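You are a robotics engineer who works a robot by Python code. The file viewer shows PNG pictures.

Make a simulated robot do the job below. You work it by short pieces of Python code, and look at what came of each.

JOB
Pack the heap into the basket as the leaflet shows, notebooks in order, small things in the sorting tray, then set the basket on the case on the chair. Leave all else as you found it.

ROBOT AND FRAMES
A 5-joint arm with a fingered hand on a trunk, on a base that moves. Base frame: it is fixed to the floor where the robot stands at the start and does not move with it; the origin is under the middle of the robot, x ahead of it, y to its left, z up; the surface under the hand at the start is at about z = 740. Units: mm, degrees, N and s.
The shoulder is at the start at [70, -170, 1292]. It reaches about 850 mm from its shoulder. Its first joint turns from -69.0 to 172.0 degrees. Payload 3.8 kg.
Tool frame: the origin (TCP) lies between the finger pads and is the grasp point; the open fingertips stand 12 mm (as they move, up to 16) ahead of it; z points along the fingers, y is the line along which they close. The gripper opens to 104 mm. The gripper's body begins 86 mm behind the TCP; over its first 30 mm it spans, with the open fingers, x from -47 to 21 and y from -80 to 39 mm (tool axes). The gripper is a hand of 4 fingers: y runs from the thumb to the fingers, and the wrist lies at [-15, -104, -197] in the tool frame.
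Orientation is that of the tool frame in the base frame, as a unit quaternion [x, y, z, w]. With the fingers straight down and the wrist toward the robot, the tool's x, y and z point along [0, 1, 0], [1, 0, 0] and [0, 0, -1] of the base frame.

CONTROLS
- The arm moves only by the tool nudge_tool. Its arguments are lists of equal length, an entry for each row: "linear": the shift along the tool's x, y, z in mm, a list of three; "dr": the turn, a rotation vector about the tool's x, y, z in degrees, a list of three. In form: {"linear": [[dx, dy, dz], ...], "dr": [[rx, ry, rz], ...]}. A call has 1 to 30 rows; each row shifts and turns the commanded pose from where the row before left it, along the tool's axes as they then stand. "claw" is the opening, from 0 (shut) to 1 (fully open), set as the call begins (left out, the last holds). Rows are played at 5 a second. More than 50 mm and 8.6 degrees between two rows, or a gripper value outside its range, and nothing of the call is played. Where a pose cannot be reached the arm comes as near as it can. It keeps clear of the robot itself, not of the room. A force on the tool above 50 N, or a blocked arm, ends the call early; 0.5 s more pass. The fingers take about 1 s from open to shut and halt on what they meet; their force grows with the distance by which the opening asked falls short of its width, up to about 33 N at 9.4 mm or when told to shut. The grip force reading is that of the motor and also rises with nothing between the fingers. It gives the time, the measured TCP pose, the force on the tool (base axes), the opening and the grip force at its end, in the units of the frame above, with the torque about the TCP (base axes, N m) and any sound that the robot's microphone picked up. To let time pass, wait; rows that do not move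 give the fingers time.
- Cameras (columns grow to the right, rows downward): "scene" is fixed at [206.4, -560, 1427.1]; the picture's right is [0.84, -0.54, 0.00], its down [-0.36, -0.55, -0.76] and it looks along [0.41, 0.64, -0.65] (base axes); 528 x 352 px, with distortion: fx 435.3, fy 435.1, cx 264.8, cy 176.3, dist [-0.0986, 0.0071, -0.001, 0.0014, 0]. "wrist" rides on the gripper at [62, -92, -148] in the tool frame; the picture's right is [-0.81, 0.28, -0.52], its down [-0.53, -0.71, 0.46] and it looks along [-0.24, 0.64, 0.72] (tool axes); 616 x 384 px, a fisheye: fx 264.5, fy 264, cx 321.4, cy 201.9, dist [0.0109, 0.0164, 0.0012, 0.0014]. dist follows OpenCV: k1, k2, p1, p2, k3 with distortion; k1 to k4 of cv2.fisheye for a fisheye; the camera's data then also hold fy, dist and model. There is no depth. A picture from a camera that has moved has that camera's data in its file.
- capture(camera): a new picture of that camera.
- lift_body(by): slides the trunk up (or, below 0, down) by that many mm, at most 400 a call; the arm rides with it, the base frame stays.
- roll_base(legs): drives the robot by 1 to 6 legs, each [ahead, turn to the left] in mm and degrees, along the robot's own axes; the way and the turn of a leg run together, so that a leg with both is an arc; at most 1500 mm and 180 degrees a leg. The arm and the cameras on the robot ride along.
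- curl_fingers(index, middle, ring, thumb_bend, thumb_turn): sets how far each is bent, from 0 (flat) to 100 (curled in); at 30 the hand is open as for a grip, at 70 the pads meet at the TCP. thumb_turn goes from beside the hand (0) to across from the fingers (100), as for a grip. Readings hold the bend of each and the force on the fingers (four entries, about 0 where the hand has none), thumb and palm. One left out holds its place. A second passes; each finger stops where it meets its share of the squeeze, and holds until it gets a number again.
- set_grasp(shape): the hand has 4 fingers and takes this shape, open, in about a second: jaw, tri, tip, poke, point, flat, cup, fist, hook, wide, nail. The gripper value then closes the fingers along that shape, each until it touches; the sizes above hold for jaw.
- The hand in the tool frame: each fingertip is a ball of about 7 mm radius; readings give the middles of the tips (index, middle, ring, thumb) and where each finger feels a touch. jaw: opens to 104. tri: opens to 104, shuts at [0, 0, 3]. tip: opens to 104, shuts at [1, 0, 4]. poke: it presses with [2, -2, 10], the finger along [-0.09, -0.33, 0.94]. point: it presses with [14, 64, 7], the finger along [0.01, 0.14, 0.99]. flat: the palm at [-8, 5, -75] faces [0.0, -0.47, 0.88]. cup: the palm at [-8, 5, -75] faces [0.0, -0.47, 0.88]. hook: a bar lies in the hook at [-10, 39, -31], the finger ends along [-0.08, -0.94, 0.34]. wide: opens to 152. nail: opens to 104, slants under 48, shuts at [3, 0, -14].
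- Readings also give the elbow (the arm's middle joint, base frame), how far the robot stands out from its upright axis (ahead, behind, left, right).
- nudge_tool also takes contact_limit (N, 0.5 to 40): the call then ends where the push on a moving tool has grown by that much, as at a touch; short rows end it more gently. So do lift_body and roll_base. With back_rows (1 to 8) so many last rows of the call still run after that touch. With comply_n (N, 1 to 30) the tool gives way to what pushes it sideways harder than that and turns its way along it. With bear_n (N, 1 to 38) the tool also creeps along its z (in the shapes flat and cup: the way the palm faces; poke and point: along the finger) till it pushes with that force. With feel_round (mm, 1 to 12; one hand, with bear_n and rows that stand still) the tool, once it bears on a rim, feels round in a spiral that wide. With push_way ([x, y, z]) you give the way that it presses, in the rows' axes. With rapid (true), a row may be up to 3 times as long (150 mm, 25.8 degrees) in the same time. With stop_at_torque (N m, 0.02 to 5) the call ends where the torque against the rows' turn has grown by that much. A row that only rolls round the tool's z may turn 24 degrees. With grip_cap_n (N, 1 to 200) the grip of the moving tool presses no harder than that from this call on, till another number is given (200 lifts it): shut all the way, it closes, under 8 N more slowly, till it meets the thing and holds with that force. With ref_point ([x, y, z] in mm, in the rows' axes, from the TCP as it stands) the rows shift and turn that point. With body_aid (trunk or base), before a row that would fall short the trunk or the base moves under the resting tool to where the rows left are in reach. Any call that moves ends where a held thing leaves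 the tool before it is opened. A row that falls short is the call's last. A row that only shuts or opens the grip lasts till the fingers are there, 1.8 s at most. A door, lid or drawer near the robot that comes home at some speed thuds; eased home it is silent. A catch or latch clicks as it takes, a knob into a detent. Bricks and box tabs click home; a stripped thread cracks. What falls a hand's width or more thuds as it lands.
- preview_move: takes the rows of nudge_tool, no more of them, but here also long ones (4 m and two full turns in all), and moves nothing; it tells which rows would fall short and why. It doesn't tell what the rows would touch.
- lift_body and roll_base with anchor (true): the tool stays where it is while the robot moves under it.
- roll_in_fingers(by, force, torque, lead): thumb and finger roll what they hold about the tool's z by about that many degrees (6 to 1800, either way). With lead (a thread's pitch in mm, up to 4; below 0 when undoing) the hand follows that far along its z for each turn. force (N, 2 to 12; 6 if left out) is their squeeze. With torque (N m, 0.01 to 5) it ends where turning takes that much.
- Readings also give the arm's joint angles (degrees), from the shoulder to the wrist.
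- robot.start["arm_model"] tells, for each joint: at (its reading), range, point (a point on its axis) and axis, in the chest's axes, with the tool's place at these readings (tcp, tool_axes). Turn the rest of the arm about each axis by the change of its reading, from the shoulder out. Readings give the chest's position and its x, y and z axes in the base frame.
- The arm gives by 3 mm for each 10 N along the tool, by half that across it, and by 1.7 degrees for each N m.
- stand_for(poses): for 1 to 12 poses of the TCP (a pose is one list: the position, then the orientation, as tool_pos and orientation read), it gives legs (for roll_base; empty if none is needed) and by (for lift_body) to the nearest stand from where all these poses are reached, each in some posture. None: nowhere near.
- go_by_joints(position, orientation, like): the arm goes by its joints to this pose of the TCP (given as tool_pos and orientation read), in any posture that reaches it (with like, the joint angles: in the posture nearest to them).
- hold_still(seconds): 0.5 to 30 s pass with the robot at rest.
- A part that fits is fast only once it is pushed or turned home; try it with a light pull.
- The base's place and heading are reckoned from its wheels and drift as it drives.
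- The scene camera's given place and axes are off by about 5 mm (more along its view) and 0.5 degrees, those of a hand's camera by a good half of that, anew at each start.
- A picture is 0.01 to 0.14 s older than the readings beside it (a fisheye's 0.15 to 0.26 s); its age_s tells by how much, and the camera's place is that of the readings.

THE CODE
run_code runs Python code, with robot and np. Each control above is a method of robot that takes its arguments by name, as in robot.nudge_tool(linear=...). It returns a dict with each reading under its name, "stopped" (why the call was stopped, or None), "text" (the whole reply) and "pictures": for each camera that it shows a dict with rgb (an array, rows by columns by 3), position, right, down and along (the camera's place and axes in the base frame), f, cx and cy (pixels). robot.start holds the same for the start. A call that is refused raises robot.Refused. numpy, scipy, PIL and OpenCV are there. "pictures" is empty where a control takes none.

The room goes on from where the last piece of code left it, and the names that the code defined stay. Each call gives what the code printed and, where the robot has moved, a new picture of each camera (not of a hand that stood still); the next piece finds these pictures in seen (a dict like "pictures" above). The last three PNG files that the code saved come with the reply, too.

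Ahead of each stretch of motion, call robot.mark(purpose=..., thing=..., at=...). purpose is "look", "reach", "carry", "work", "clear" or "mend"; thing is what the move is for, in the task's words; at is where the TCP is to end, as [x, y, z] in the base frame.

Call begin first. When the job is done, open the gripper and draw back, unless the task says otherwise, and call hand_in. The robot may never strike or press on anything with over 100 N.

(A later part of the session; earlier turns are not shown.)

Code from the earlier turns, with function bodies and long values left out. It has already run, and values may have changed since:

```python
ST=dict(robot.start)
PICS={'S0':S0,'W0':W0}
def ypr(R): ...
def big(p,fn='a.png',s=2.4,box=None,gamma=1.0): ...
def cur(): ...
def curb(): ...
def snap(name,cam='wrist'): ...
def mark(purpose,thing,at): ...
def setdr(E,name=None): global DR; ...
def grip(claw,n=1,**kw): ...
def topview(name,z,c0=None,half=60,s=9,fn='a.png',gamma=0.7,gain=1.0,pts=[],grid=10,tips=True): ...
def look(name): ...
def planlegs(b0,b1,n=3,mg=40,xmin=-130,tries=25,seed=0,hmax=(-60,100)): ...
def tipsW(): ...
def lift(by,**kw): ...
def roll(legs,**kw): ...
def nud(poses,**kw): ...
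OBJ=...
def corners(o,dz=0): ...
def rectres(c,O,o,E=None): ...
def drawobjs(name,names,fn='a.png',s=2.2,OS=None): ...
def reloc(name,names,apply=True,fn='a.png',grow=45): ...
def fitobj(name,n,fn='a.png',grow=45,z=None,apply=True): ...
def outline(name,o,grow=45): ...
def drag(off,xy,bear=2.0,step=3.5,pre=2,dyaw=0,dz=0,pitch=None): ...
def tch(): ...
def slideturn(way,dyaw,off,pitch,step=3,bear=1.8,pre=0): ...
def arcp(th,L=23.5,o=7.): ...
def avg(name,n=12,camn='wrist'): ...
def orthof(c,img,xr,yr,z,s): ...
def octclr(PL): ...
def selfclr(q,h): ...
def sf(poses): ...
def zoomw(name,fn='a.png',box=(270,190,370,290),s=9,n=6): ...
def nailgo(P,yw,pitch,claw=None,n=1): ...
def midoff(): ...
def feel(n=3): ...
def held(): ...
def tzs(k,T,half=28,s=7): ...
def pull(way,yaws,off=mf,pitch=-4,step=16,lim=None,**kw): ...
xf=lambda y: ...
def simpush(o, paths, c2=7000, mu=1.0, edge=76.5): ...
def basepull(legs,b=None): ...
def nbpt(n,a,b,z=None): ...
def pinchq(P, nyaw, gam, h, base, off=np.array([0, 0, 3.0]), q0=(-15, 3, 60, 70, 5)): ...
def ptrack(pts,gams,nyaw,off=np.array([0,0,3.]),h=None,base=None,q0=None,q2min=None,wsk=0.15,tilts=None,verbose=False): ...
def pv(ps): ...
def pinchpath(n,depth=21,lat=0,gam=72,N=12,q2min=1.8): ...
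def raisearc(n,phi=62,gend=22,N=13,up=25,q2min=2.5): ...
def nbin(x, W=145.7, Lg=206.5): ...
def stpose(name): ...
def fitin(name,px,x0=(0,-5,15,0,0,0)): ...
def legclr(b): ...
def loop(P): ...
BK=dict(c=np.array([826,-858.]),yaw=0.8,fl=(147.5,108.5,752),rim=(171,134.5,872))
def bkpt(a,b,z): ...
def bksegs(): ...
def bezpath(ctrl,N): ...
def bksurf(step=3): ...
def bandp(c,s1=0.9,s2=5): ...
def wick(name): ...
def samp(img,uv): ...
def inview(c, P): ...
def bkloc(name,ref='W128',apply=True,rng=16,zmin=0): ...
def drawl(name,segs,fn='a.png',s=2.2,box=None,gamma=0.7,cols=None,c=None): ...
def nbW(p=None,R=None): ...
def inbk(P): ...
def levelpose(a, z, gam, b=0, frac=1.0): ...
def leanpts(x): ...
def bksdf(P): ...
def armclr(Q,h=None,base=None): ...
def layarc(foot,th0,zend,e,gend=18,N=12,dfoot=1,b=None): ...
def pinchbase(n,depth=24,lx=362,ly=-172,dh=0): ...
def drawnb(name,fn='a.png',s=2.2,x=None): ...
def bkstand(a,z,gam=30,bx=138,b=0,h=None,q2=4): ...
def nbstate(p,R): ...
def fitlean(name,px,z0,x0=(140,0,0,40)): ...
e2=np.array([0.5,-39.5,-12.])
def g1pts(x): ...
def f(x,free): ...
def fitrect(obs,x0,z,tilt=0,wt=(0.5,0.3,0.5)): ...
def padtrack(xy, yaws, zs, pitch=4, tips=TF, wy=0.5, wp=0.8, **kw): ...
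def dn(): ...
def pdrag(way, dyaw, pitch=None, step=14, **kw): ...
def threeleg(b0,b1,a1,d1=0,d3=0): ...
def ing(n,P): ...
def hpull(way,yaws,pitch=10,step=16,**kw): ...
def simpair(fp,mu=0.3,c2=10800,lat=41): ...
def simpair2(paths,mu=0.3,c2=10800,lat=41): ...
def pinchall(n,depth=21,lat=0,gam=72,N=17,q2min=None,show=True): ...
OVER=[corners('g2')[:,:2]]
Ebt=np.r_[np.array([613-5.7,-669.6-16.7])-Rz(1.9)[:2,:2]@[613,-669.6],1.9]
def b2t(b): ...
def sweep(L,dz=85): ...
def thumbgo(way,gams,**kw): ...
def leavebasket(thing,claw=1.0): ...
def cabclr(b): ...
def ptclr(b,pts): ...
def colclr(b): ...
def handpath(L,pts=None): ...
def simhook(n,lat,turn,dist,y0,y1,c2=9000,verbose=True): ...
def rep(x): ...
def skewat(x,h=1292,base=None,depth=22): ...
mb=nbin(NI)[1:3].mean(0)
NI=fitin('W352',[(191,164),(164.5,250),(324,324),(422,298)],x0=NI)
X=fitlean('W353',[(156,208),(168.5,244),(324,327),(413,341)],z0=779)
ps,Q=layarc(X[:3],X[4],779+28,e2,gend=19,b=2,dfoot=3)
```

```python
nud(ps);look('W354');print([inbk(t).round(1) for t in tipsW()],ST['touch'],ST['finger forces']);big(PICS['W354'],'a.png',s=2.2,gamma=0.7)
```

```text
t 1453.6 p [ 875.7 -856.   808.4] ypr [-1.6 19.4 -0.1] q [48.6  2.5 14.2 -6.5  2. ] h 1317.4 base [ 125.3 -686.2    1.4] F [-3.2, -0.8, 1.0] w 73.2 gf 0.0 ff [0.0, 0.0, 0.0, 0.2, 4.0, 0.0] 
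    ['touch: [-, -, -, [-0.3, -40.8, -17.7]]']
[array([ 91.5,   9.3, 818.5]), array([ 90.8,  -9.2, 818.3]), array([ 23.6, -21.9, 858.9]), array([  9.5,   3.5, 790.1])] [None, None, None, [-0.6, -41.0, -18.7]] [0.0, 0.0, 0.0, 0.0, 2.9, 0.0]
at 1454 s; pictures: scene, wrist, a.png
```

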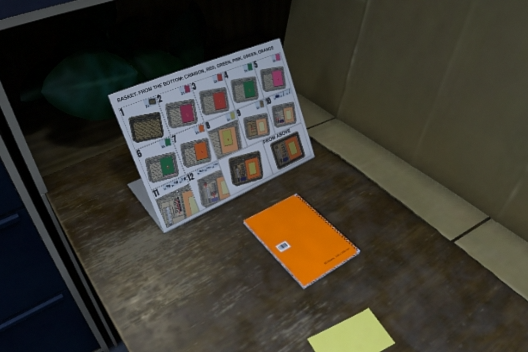

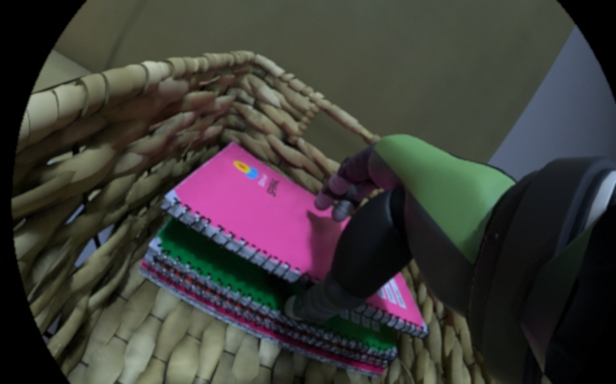

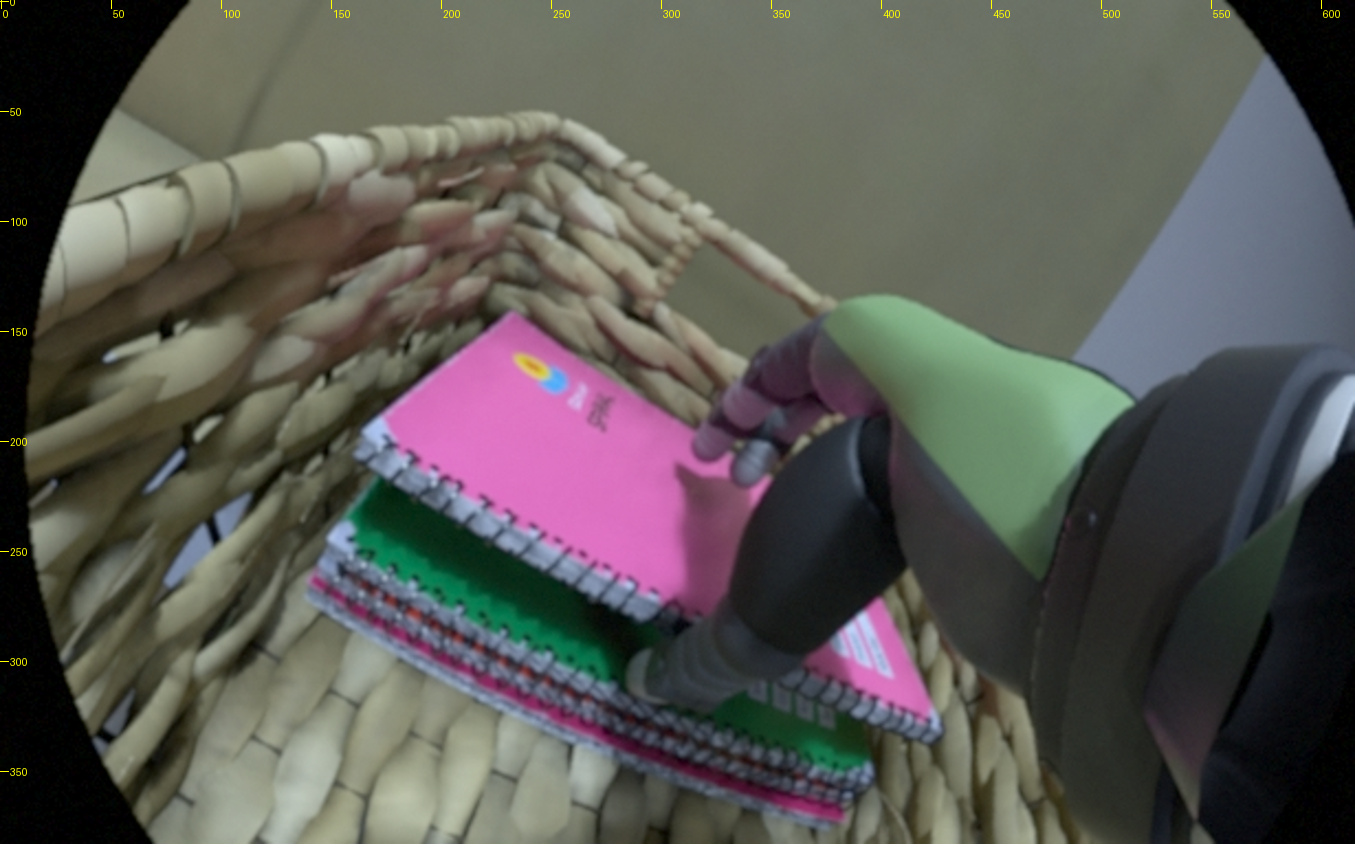

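```python
thumbgo([(-3,0,1),(-7,0,.5),(-11,0,-2),(-14,0,-5),(-17,0,-7),(-20,0,-7)],np.linspace(18.5,14.3,6));snap('W355');big(PICS['W355'],'a.png',s=2.2,gamma=0.7);print(ST.get('sound'),ST['text'][-300:])
```

```text
(array([52., 53., 52., 50., 50., 51.]), array([49., 50., 48., 47., 47., 48.]), array([66., 64., 62., 60., 58., 58.]))
6 rows: every row is in reach
t 1455.8 p [ 857.1 -857.4  798.6] ypr [-2.  14.2  0.3] q [ 42.2   2.6  28.5 -19.5   2.6] h 1317.0 base [ 124.  -685.     1.4] F [-0.5, -0.1, 0.2] w 72.8 gf 0.0 ff [0.0, 0.0, 0.0, 0.0, 0.0, 0.0] 
[array([ 73.5,   7.4, 805. ]), array([ 72.7, -11.1, 804.7]), array([  9.2, -23.8, 851. ]), array([-10. ,   1.8, 785.3])] ['mean force: [-0.17, -0.25, 0.42]']
None 2, 1082.3]
trunk travel left (down, up): [-769.0, 171.0]
robot x, y, heading: [111.0, -732.5, 1.0]
stands out: [787.0, 272.0, 309.0, 309.0]
chest position: [111.8, -733.4, 1317.0]
chest axes: [[0.9999, 0.0125, 0.0], [-0.0125, 0.9999, 0.0002], [0.0, -0.0002, 1.0]]
stops so far: 3, the hardest at 55 N
at 1456 s; pictures: scene, wrist, a.png
```

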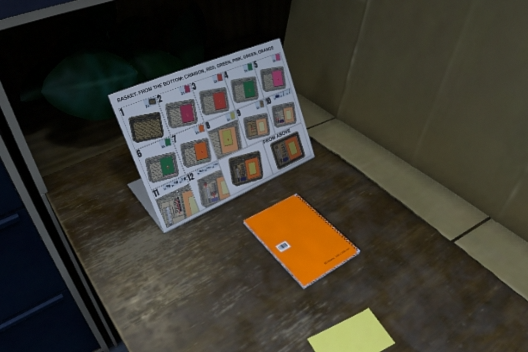

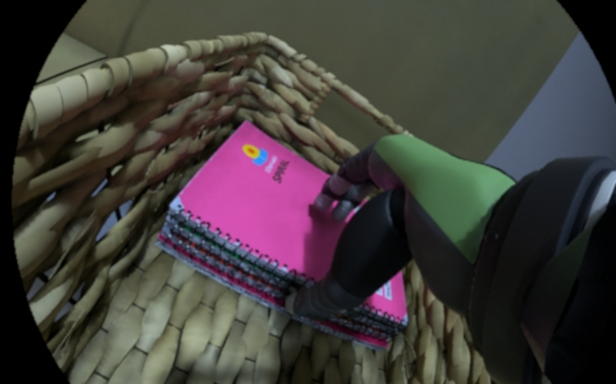

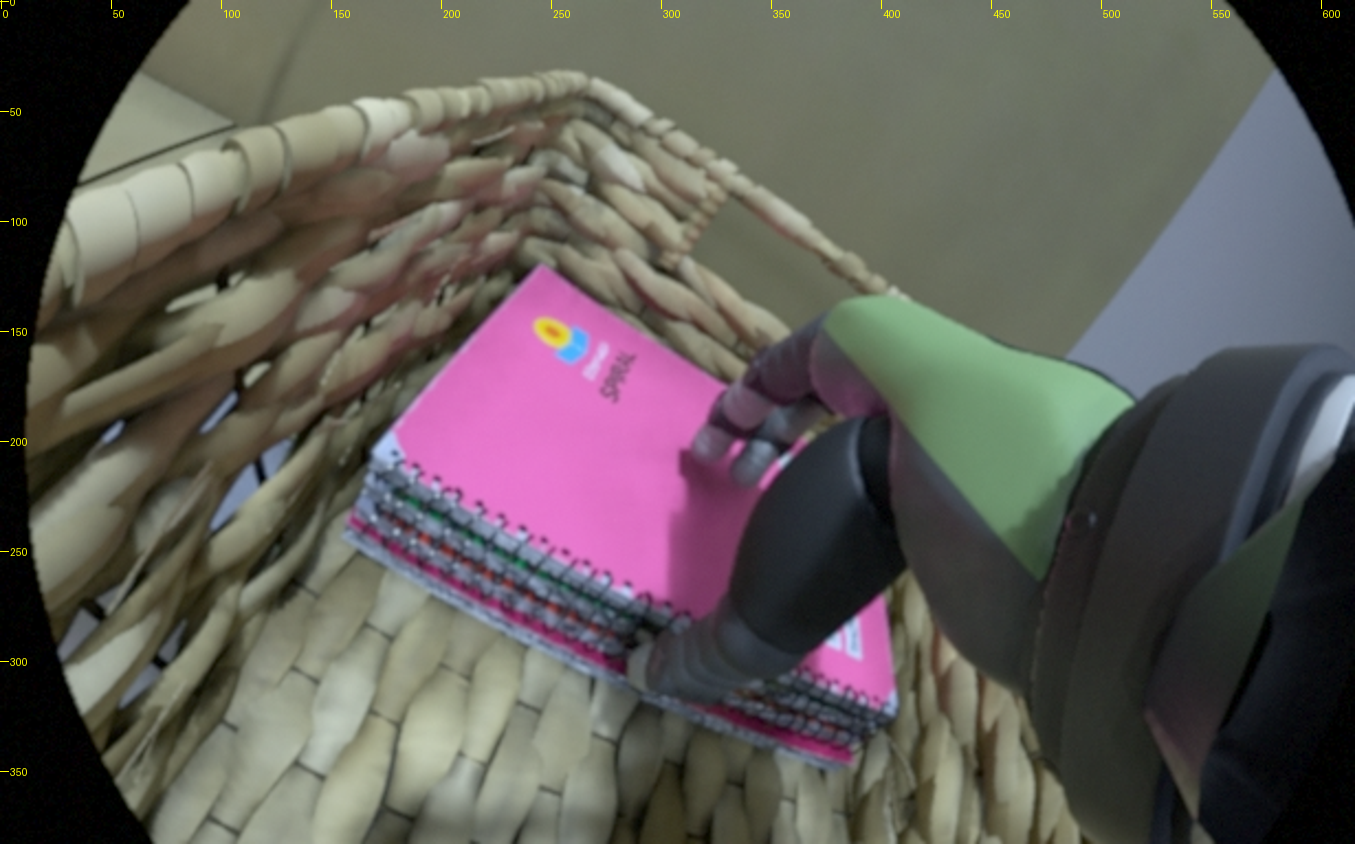

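```python
OBJ['pink']=[903.,-858.,1.,145.7,206.5,787.5,'pink'];x=fitobj('W355','pink',grow=25);print(inbk(np.r_[x[:2],787]))
leavebasket('pink notebook');look('W356');bkloc('W356',zmin=790,apply=False);fitobj('W356','pink',fn='b.png',grow=25,apply=False)
```

```text
pink [ 894.7 -862.4   -9.1] moved [ -8.3  -4.4 -10.1] n 167 inl 0.31
[ 68.6  -5.4 787. ]
(array([ 62.,  84.,  96., 102., 103., 103., 103., 106., 114., 120.]), array([ 61.,  89., 122., 150., 172., 188., 200., 210., 218., 221.]), array([ 63.,  81., 107., 132., 150., 159., 163., 165., 167., 169.]))
10 rows: every row is in reach
t 1458.7 p [ 647.5 -857.8  927.4] ypr [-4.2  2.8 -0.1] q [  8.8   4.3 115.  -84.    6.5] h 1317.0 base [ 123.8 -684.9    1.4] F [-0.8, 0.1, -0.5] w 98.0 gf 0.1 ff [0.0, 0.1, 0.1, 0.1, 0.1, 0.0] 
basket seen shifted by [ 5.5  1.1 -0.1 -2.3] ncc [   0.7 1318. ] next [np.float32(0.68), np.float32(0.67), np.float32(0.54), np.float32(0.53)]
pink [ 908.6 -855.1    0.5] moved [13.9  7.3  9.7] n 111 inl 0.96
at 1459 s; pictures: scene, wrist, a.png, b.png
```

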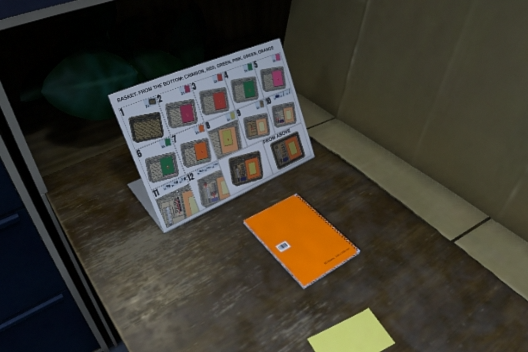

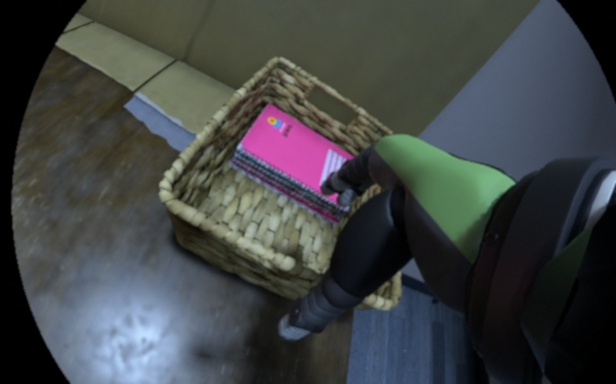

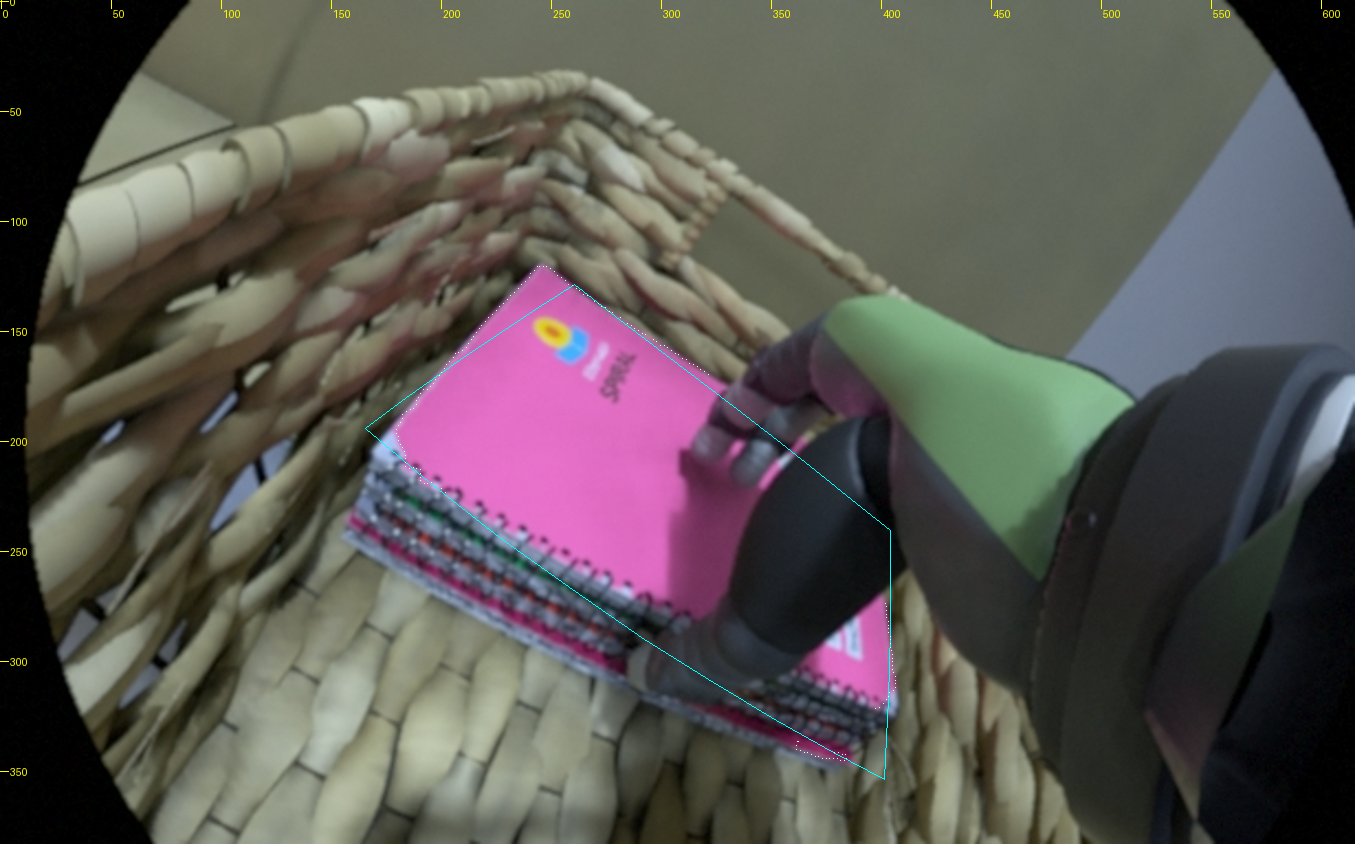

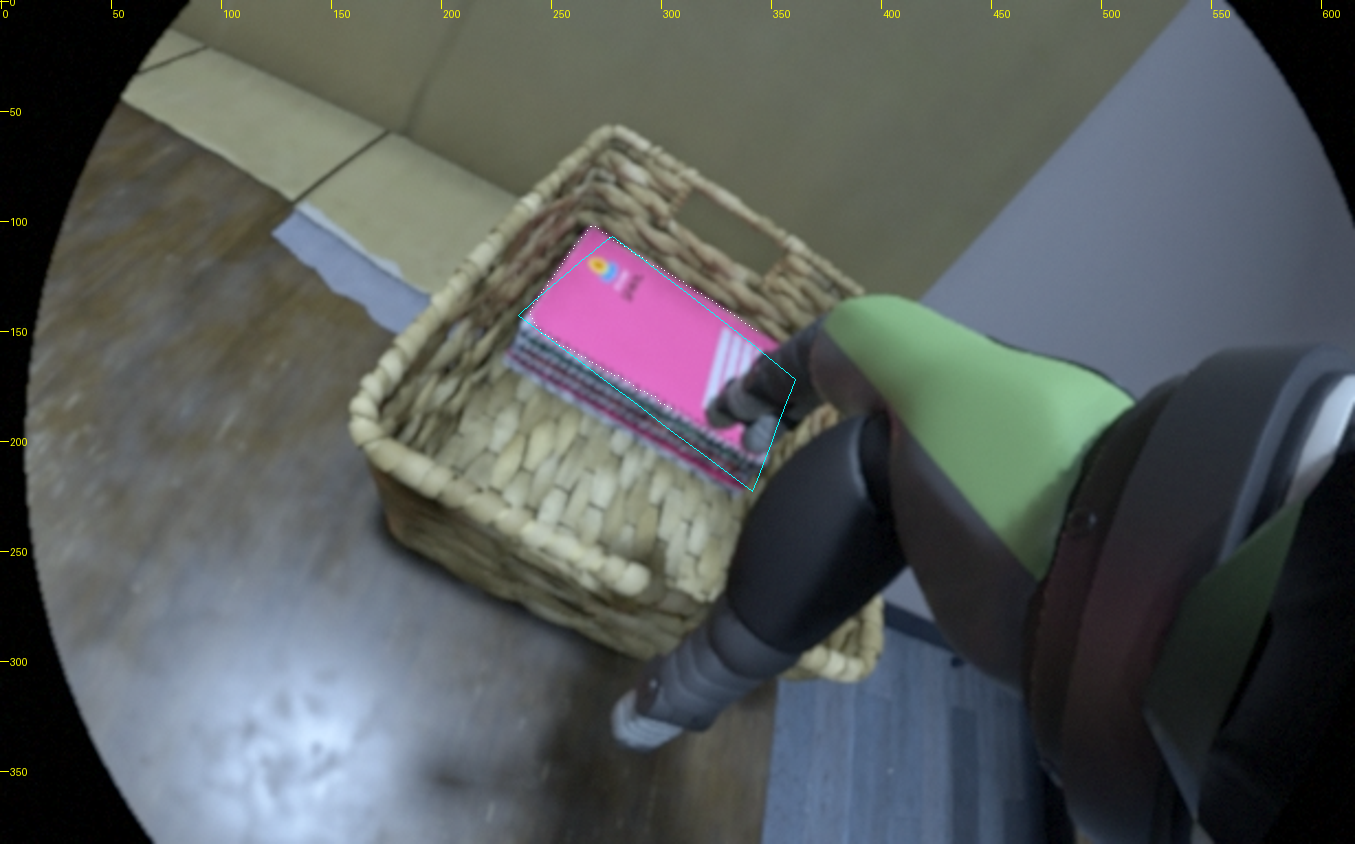

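```python
OBJ['pink'][:3]=[904.,-856.,0.6];setdr(Ebt);print(curb(),OVER)
bG=pinchbase('g2',21,lx=378,ly=-178,dh=-2);print(bG,colclr(bG))
L=planlegs(curb(),bG,n=3,mg=45,hmax=(-110,40),xmin=-300);handpath(L)
```

```text
[ 118.9 -717.8    3.3] [array([[ 361. , -418.9],
       [ 323.6, -622. ],
       [ 180.3, -595.6],
       [ 217.7, -392.5]])]
[-111.2 -242.5  -12.4] 201.36638540332137
legs [[-135.1, -78.7], [-404.0, 3.5], [-22.2, 59.5]] cost 4.18 via [[18.0, -644.0, -75.0], [-96.0, -257.0, -72.0], [-111.0, -243.0, -12.0]] col 45
[ 119. -718.    3.] clr 58 cab 755 [[707.0, -867.0, 928.0], [552.0, -807.0, 1071.0]]
[  75. -710.  -23.] clr 70 cab 747 [[537.0, -1104.0, 928.0], [424.0, -982.0, 1071.0]]
[  39. -684.  -49.] clr 75 cab 740 [[279.0, -1241.0, 928.0], [232.0, -1082.0, 1071.0]]
[  18. -644.  -75.] clr 45 cab 696 [[-13.0, -1250.0, 928.0], [15.0, -1087.0, 1071.0]]
[ -17. -514.  -74.] clr 105 cab 563 [[-36.0, -1121.0, 928.0], [-11.0, -957.0, 1071.0]]
[ -55. -385.  -73.] clr 153 cab 429 [[-62.0, -992.0, 928.0], [-40.0, -827.0, 1071.0]]
[ -96. -257.  -72.] clr 178 cab 297 [[-90.0, -863.0, 928.0], [-72.0, -699.0, 1071.0]]
[ -99. -250.  -52.] clr 215 cab 292 [[112.0, -819.0, 928.0], [73.0, -658.0, 1071.0]]
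[-104. -245.  -32.] clr 175 cab 286 [[287.0, -709.0, 928.0], [196.0, -570.0, 1071.0]]
[-111. -243.  -12.] clr 201 cab 257 [[414.0, -546.0, 928.0], [281.0, -446.0, 1071.0]]
at 1459 s; pictures: none, as the robot has not moved
```

```python
mark('reach','second green notebook',nbpt('g2',-52,0))
roll(L);look('W357');print(curb());reloc('W357',['g2','card','orange'],fn='a.png')
```

```text
t 1467.8 p [ 343.5 -523.9  928.5] ypr [-16.9   2.7  -0.1] q [  9.    4.3 114.7 -84.3   6.4] h 1316.4 base [-128.3 -241.8  -11.4] F [-1.0, 0.3, -0.9] w 98.0 gf 0.0 ff [0.0, 0.1, 0.1, 0.0, 0.1, 0.1] 
[-128.1 -241.7  -11.5]
reloc shift [19.8 -1.9 -1. ] at [ 441.8 -347.2] inliers {'g2': 125, 'card': 121, 'orange': 73} 0.76
base [-106.3 -233.4  -12.5]
at 1468 s; pictures: scene, wrist, a.png
```

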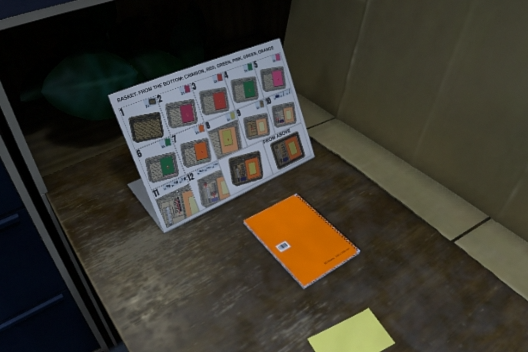

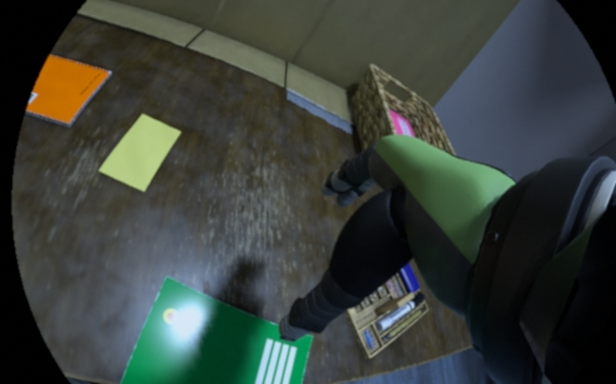

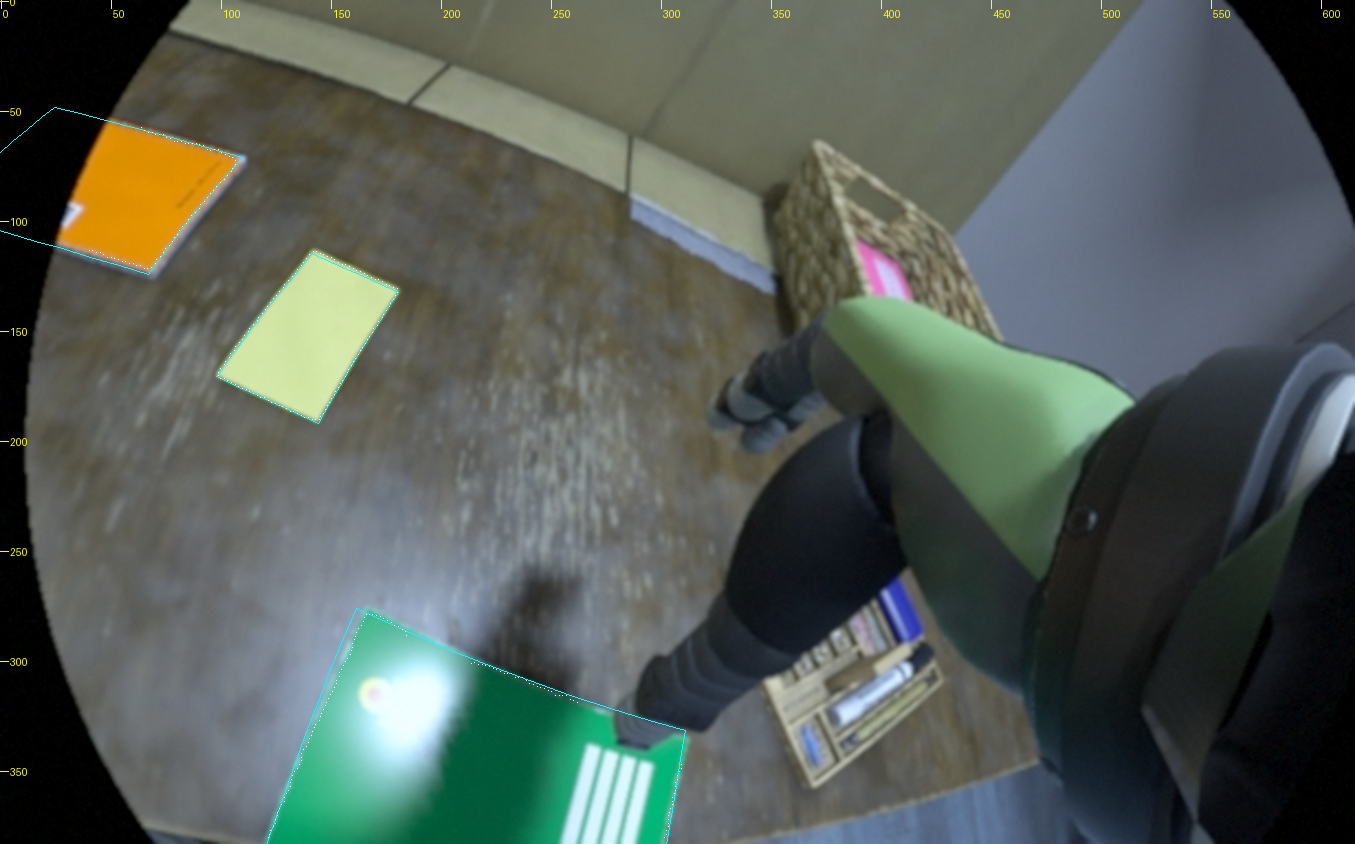

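```python
fitobj('W357','g2',fn=None);ps=pinchall('g2',22,show=True)
```

```text
g2 [ 269.1 -509.   -13. ] moved [-1.6 -1.8 -2.5] n 125 inl 0.82
[  6.6   4.5 116.7 -82.9   6.7] [(98, 174), (92, 201), (214, 181)] tilt -0.2 skew -5.1
[  1.8   5.1 120.2 -79.8   7.4] [(78, 166), (72, 192), (194, 176)] tilt -0.1 skew -5.1
[ -4.5   5.9 123.7 -74.7   8.2] [(55, 154), (47, 180), (170, 169)] tilt -0.1 skew -4.9
[-11.    6.7 126.2 -68.1   8.8] [(32, 141), (23, 167), (147, 161)] tilt -0.1 skew -4.2
[-17.5   7.4 127.3 -60.    9.2] [(11, 126), (1, 152), (124, 152)] tilt -0.1 skew -3.2
[-23.6   8.3 126.9 -50.3   9.5] [(-9, 110), (-20, 135), (103, 141)] tilt -0.0 skew -1.9
[-28.9   9.  124.8 -39.4   9.5] [(-26, 91), (-38, 115), (84, 128)] tilt -0.0 skew -0.4
[-32.8   9.3 120.6 -27.6   9.1] [(-38, 69), (-52, 92), (69, 114)] tilt 0.0 skew 1.0
[-34.5   9.  114.5 -15.7   8.3] [(-44, 44), (-60, 67), (59, 97)] tilt 0.0 skew 2.0
[-34.6   8.4 107.5  -3.7   7.4] [(-44, 23), (-61, 44), (55, 84)] tilt 0.0 skew 2.6
[-34.    7.9 100.4   9.5   6.8] [(-40, 10), (-60, 28), (50, 82)] tilt 0.0 skew 3.3
[-32.2   7.2  92.   22.5   6.2] [(-35, -3), (-57, 13), (47, 78)] tilt 0.0 skew 3.5
[-29.1   6.4  82.4  35.5   5.7] [(-28, -16), (-52, -3), (44, 74)] tilt -0.0 skew 3.5
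[-24.6   5.6  71.1  48.8   5.1] [(-20, -29), (-45, -18), (42, 69)] tilt -0.0 skew 3.3
[-18.4   4.8  57.   62.9   4.7] [(-10, -41), (-36, -33), (40, 63)] tilt -0.0 skew 3.0
[-11.3   4.2  41.7  76.2   4.3] [(-1, -50), (-28, -45), (40, 58)] tilt -0.0 skew 2.6
[-5.8  3.9 29.9 84.9  4.1] [(3, -55), (-24, -50), (40, 55)] tilt -0.0 skew 2.2
at 1468 s; pictures: none, as the robot has not moved
```

```python
lift(-21);ps=pinchall('g2',22,show=False)
if pv(ps):
    nud(ps[:6]);look('W358');fitobj('W358','g2');topview('W358',741,c0=[230,-490,0],half=130,s=3.8,fn='b.png',tips=False)
```

```text
t 1469.3 p [ 360.7 -525.   907.5] ypr [-18.    2.8  -0. ] q [  9.1   4.2 114.7 -84.2   6.4] h 1296.2 base [-107.4 -231.7  -12.5] F [-0.5, -0.2, -0.2] w 98.0 gf 0.0 ff [0.0, 0.1, 0.1, 0.0, 0.0, 0.0] 
17 rows: every row is in reach
t 1470.9 p [ 243.2 -502.8  860.5] ypr [-14.6  16.1  -0.2] q [-23.4   8.4 128.7 -52.4   9.4] h 1296.2 base [-107.5 -231.8  -12.5] F [-0.5, 0.3, 0.4] w 98.0 gf 0.1 ff [0.0, 0.0, 0.0, 0.0, 0.0, 0.0] 
g2 [ 272.2 -509.4  -13. ] moved [ 3.1 -0.4 -0. ] n 276 inl 0.83
at 1471 s; pictures: scene, wrist, a.png, b.png
```

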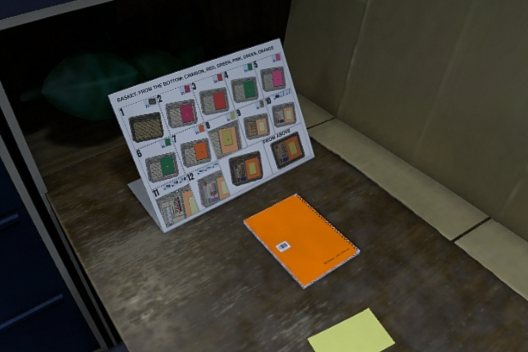

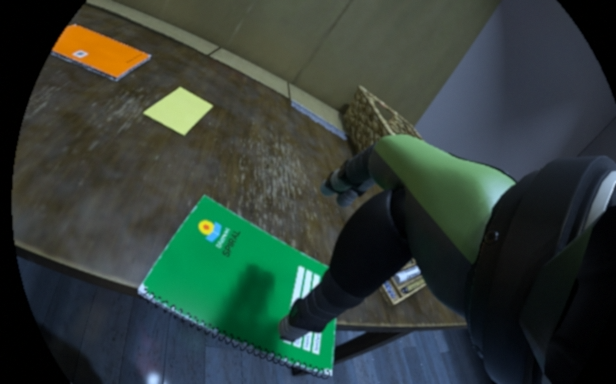

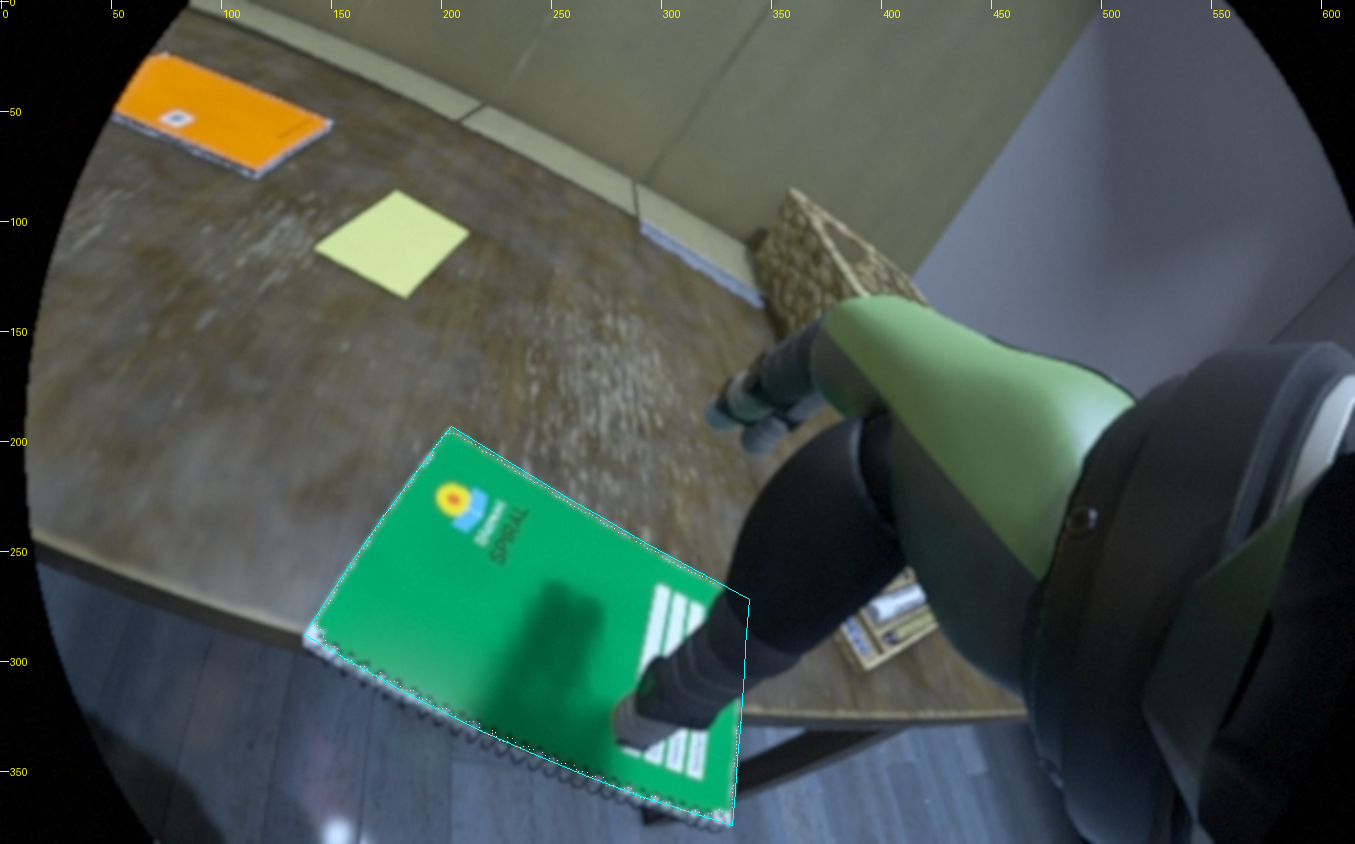

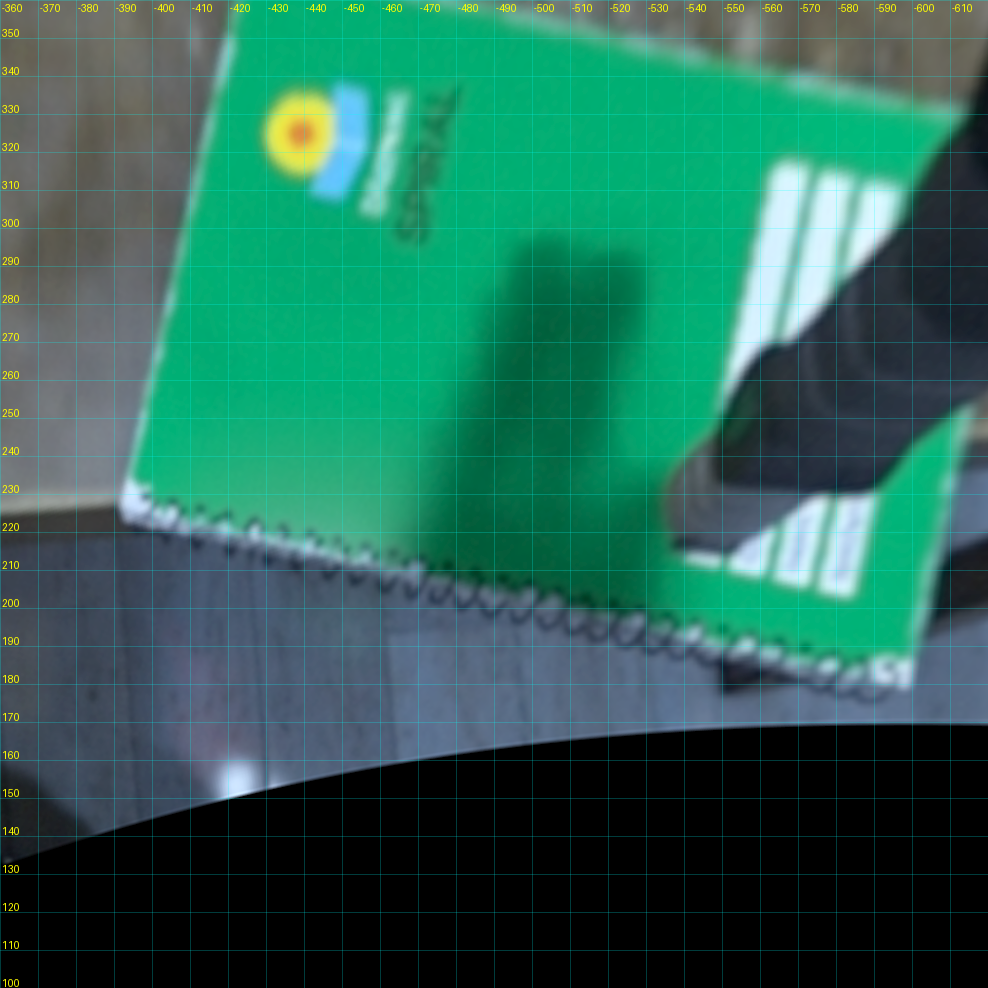

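```python
ps=pinchall('g2',22,N=13)
if pv(ps):
    nud(ps[:9]);nud(ps[9:],claw=0.4);look('W359');print([(ing('g2',t).round(1),round(t[2],1)) for t in tipsW()],ST['finger forces'])
```

```text
[-25.5   8.8 128.4 -48.8   9.7] [(-18, 92), (-30, 116), (93, 125)] tilt -0.0 skew -1.5
[-29.4   9.5 126.9 -40.6   9.8] [(-29, 80), (-42, 104), (80, 118)] tilt -0.0 skew -0.3
[-33.1  10.  123.5 -29.7   9.6] [(-40, 62), (-54, 85), (67, 107)] tilt 0.0 skew 1.2
[-35.1   9.9 118.4 -18.7   8.9] [(-45, 41), (-61, 64), (58, 94)] tilt 0.0 skew 2.3
[-35.5   9.4 112.5  -8.    8.2] [(-44, 23), (-61, 44), (55, 84)] tilt 0.0 skew 3.0
[-35.4   9.1 106.8   3.5   7.7] [(-41, 12), (-60, 31), (51, 82)] tilt 0.0 skew 3.7
[-34.4   8.5 100.1  14.8   7.1] [(-37, 1), (-58, 18), (48, 79)] tilt 0.0 skew 4.1
[-32.5   7.7  92.7  25.9   6.5] [(-32, -11), (-54, 4), (45, 76)] tilt 0.0 skew 4.1
[-29.6   6.9  84.3  37.    5.9] [(-25, -22), (-49, -9), (43, 72)] tilt -0.0 skew 4.0
[-25.8   6.1  74.8  48.2   5.4] [(-17, -33), (-42, -23), (41, 67)] tilt -0.0 skew 3.7
[-20.8   5.3  63.6  59.8   5. ] [(-8, -43), (-34, -35), (40, 62)] tilt -0.0 skew 3.4
[-15.7   4.7  52.7  70.    4.7] [(-1, -51), (-27, -45), (40, 58)] tilt -0.0 skew 3.1
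[-12.6   4.5  46.   75.8   4.5] [(3, -55), (-24, -50), (39, 55)] tilt -0.0 skew 2.9
13 rows: every row is in reach
t 1473.6 p [ 208.3 -493.3  772.4] ypr [-9.4 54.8  0.4] q [-29.4   6.6  84.   37.4   6. ] h 1296.2 base [-106.9 -231.9  -12.5] F [0.1, 0.1, 0.3] w 97.9 gf 0.0 ff [0.0, 0.1, 0.0, 0.0, 0.0, 0.1] 
t 1474.9 p [ 218.8 -499.4  745.6] ypr [-9.9 71.9 -0.1] q [-12.7   4.6  46.3  75.3   4.7] h 1296.2 base [-107.4 -231.9  -12.5] F [-0.5, 0.1, 0.1] w 43.0 gf 7.6 ff [0.0, 0.0, 0.0, 0.1, 0.1, 0.0] 
[(array([-42.6,   6.4]), np.float64(769.9)), (array([-40.7, -10.9]), np.float64(770.6)), (array([-106.8,  -30.2]), np.float64(756.4)), (array([-60.2,  -2.2]), np.float64(717.4))] [0.0, 0.0, 0.0, 0.1, 0.0, 0.0]
at 1475 s; pictures: scene, wrist
```

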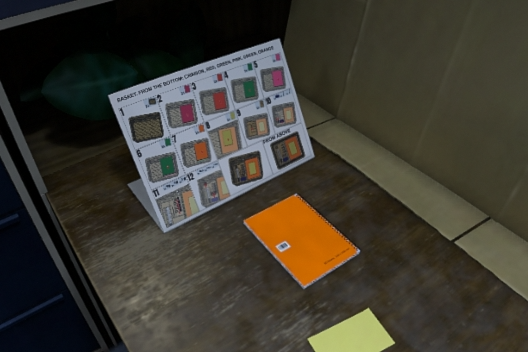

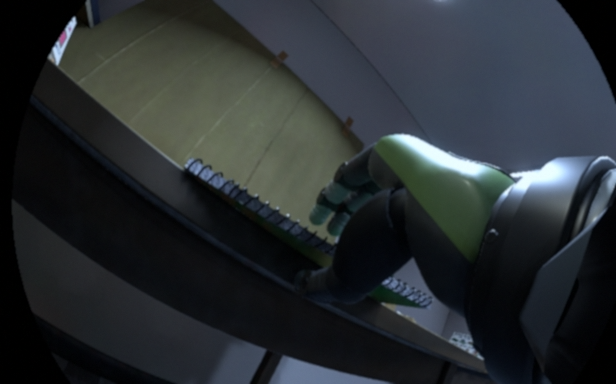

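```python
grip(0,n=4,grip_cap_n=22);print([(ing('g2',t).round(1),round(t[2],1)) for t in tipsW()],ST['finger forces'],ST['touch'])
T=tipsW();ff=ST['finger forces']
ps,Q=raisearc('g2',q2min=2.3);print(Q[[0,4,8,12]].round(),[ypr(ps[i][1]) for i in (0,4,8,12)])
if min(ff[0],ff[1])>3 and T[0][2]-T[3][2]>14 and abs(ST['force'][0])<5 and pv(ps):
    mark('carry','second green notebook',[880,-862,810]);nud(ps);look('W360');drawnb('W360');print(ST['touch'],[l for l in ST['text'].split('\n') if l.startswith('mean')])
```

```text
t 1478.3 p [ 217.7 -499.9  746.9] ypr [-9.5 72.4 -0.6] q [-12.5   4.7  46.   76.    4.7] h 1296.2 base [-107.6 -232.   -12.5] F [0.1, -0.4, 2.4] w 2.5 gf 22.1 ff [11.5, 16.9, 0.1, 0.1, 23.9, 0.0] 
    ['mean force: [-0.05, 0.1, 1.07]', 'touch: [[5.8, 2.9, 4.4], [-2.3, 4.5, 8.8], -, [-0.5, -7.2, 0.5]]']
[(array([-50.4,   4.6]), np.float64(751.6)), (array([-49.3,  -9.6]), np.float64(752.6)), (array([-117.6,  -31.8]), np.float64(760.4)), (array([-55.5,  -3. ]), np.float64(734.6))] [11.5, 16.9, 0.1, 0.1, 23.9, 0.0] [[5.8, 2.9, 4.4], [-2.3, 4.5, 8.8], None, [-0.5, -7.2, 0.5]]
[[-14.   5.  50.  73.   5.]
 [-28.   8.  87.  37.   7.]
 [-30.  11. 114.  -8.  10.]
 [-18.   9. 126. -50.  10.]] [array([-9.8, 71.7, -0.1]), array([-8.4, 58. , -0. ]), array([-9.8, 39.1,  0. ]), array([-15.,  22.,  -0.])]
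13 rows: every row is in reach
t 1481.6 p [ 286.6 -515.4  883.1] ypr [-14.9  21.4  -0.1] q [-17.3   8.1 126.1 -50.5   9. ] h 1296.2 base [-107.2 -232.1  -12.5] F [-0.3, 0.4, -2.2] w 1.9 gf 22.1 ff [9.4, 11.2, 0.1, 0.1, 21.2, 0.0] 
    ['touch: [[6.2, 2.7, 3.7], [-10.0, 2.1, 2.8], -, [-0.8, -5.2, 2.0]]']
[[6.7, 3.0, 3.9], [-9.5, 1.5, 3.1], None, [-1.6, -5.3, 1.3]] ['mean force: [0.0, -0.21, -1.45]']
at 1482 s; pictures: scene, wrist, a.png
```

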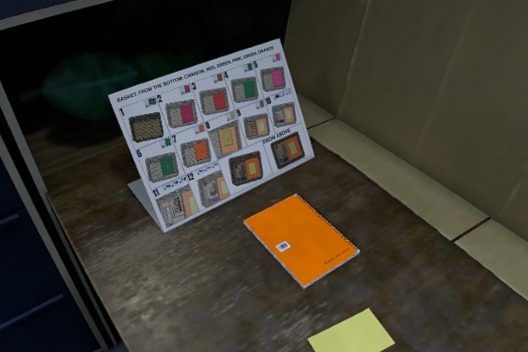

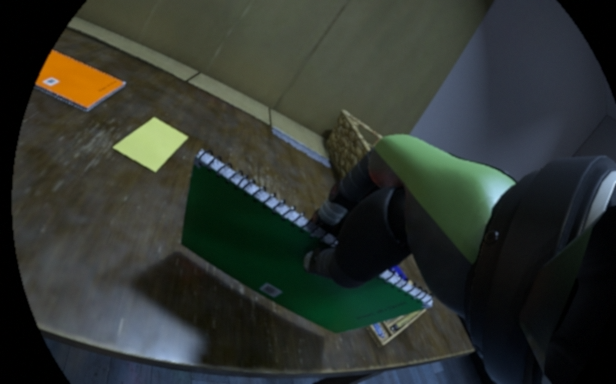

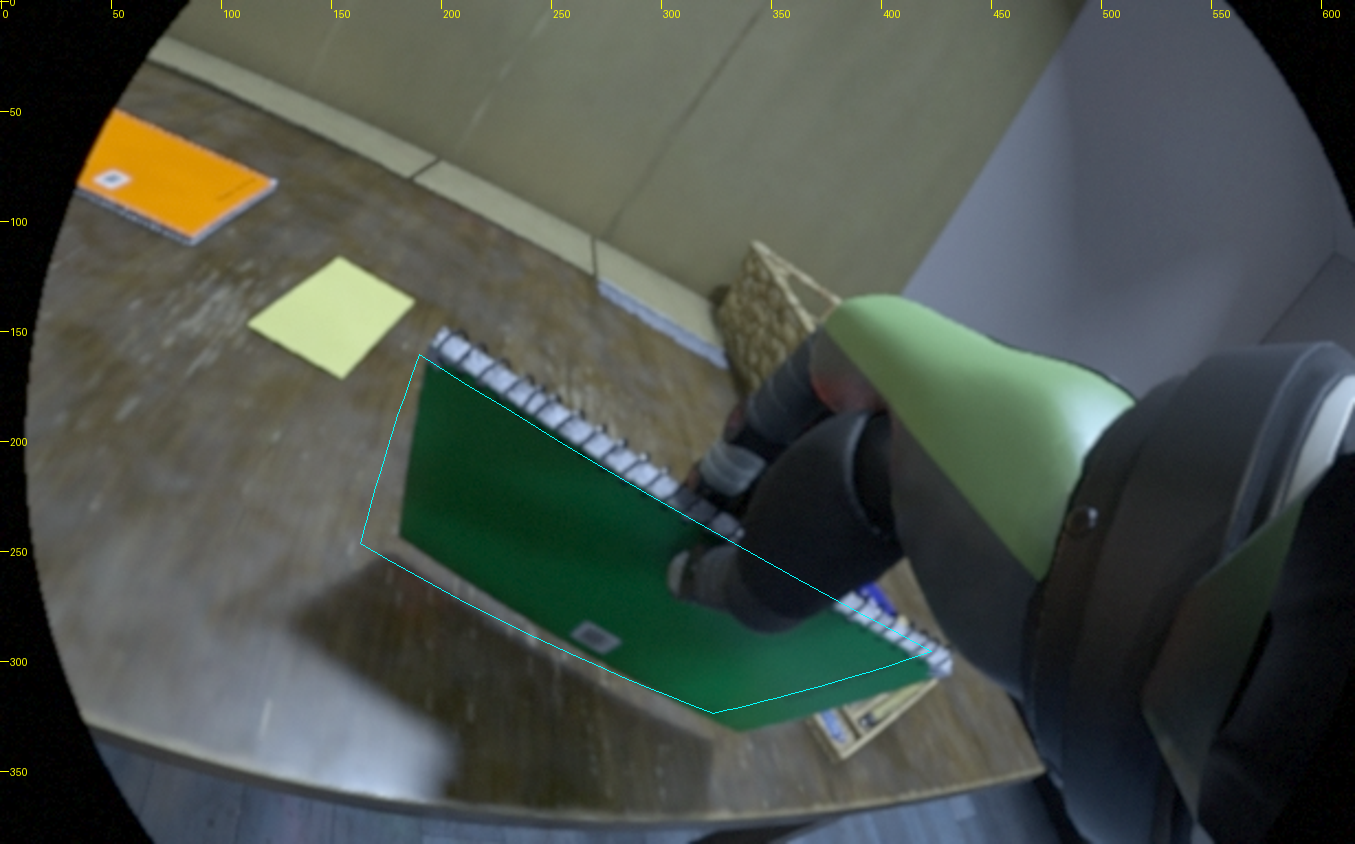

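```python
NI=fitin('W360',[(195,158),(181,244),(336,332),(431,308.5)]);drawnb('W360');print(nbW().round())
OVER.clear()
L=planlegs(curb(),b2t([135,-682,1]),n=3,mg=45,hmax=(-110,60),xmin=-260);sweep(L,dz=125)
```

```text
[ 0.6 -5.9 15.5 -2.4  1.6  2.9] [-0.1  0.4  0.2 -0.6 -0.4  0.5  0.3 -0.5 -0.4]
[[ 309. -413.  893.]
 [ 356. -432.  756.]
 [ 291. -628.  761.]
 [ 244. -609.  898.]]
legs [[73.8, -60.8], [424.9, 4.1], [62.9, 72.2]] cost 4.12 via [[-56.0, -280.0, -73.0], [81.0, -682.0, -69.0], [130.0, -715.0, 3.0]] col 45
[-107. -232.  -13.] [[356.0, -432.0, 881.0], [291.0, -628.0, 886.0]] 373.0
[ -80. -244.  -37.] [[259.0, -617.0, 881.0], [119.0, -769.0, 886.0]] 407.0
[ -61. -266.  -61.] [[94.0, -746.0, 881.0], [-96.0, -827.0, 886.0]] 556.0
[ -31. -361.  -73.] [[28.0, -862.0, 881.0], [-175.0, -904.0, 886.0]] 625.0
[  23. -523.  -71.] [[95.0, -1022.0, 881.0], [-106.0, -1069.0, 886.0]] 560.0
[  81. -682.  -69.] [[167.0, -1179.0, 881.0], [-32.0, -1232.0, 886.0]] 521.0
[  95. -703.  -40.] [[411.0, -1096.0, 881.0], [262.0, -1239.0, 886.0]] 264.0
[ 117. -714.  -12.] [[584.0, -906.0, 881.0], [522.0, -1103.0, 886.0]] 69.0
at 1482 s; pictures: a.png
```

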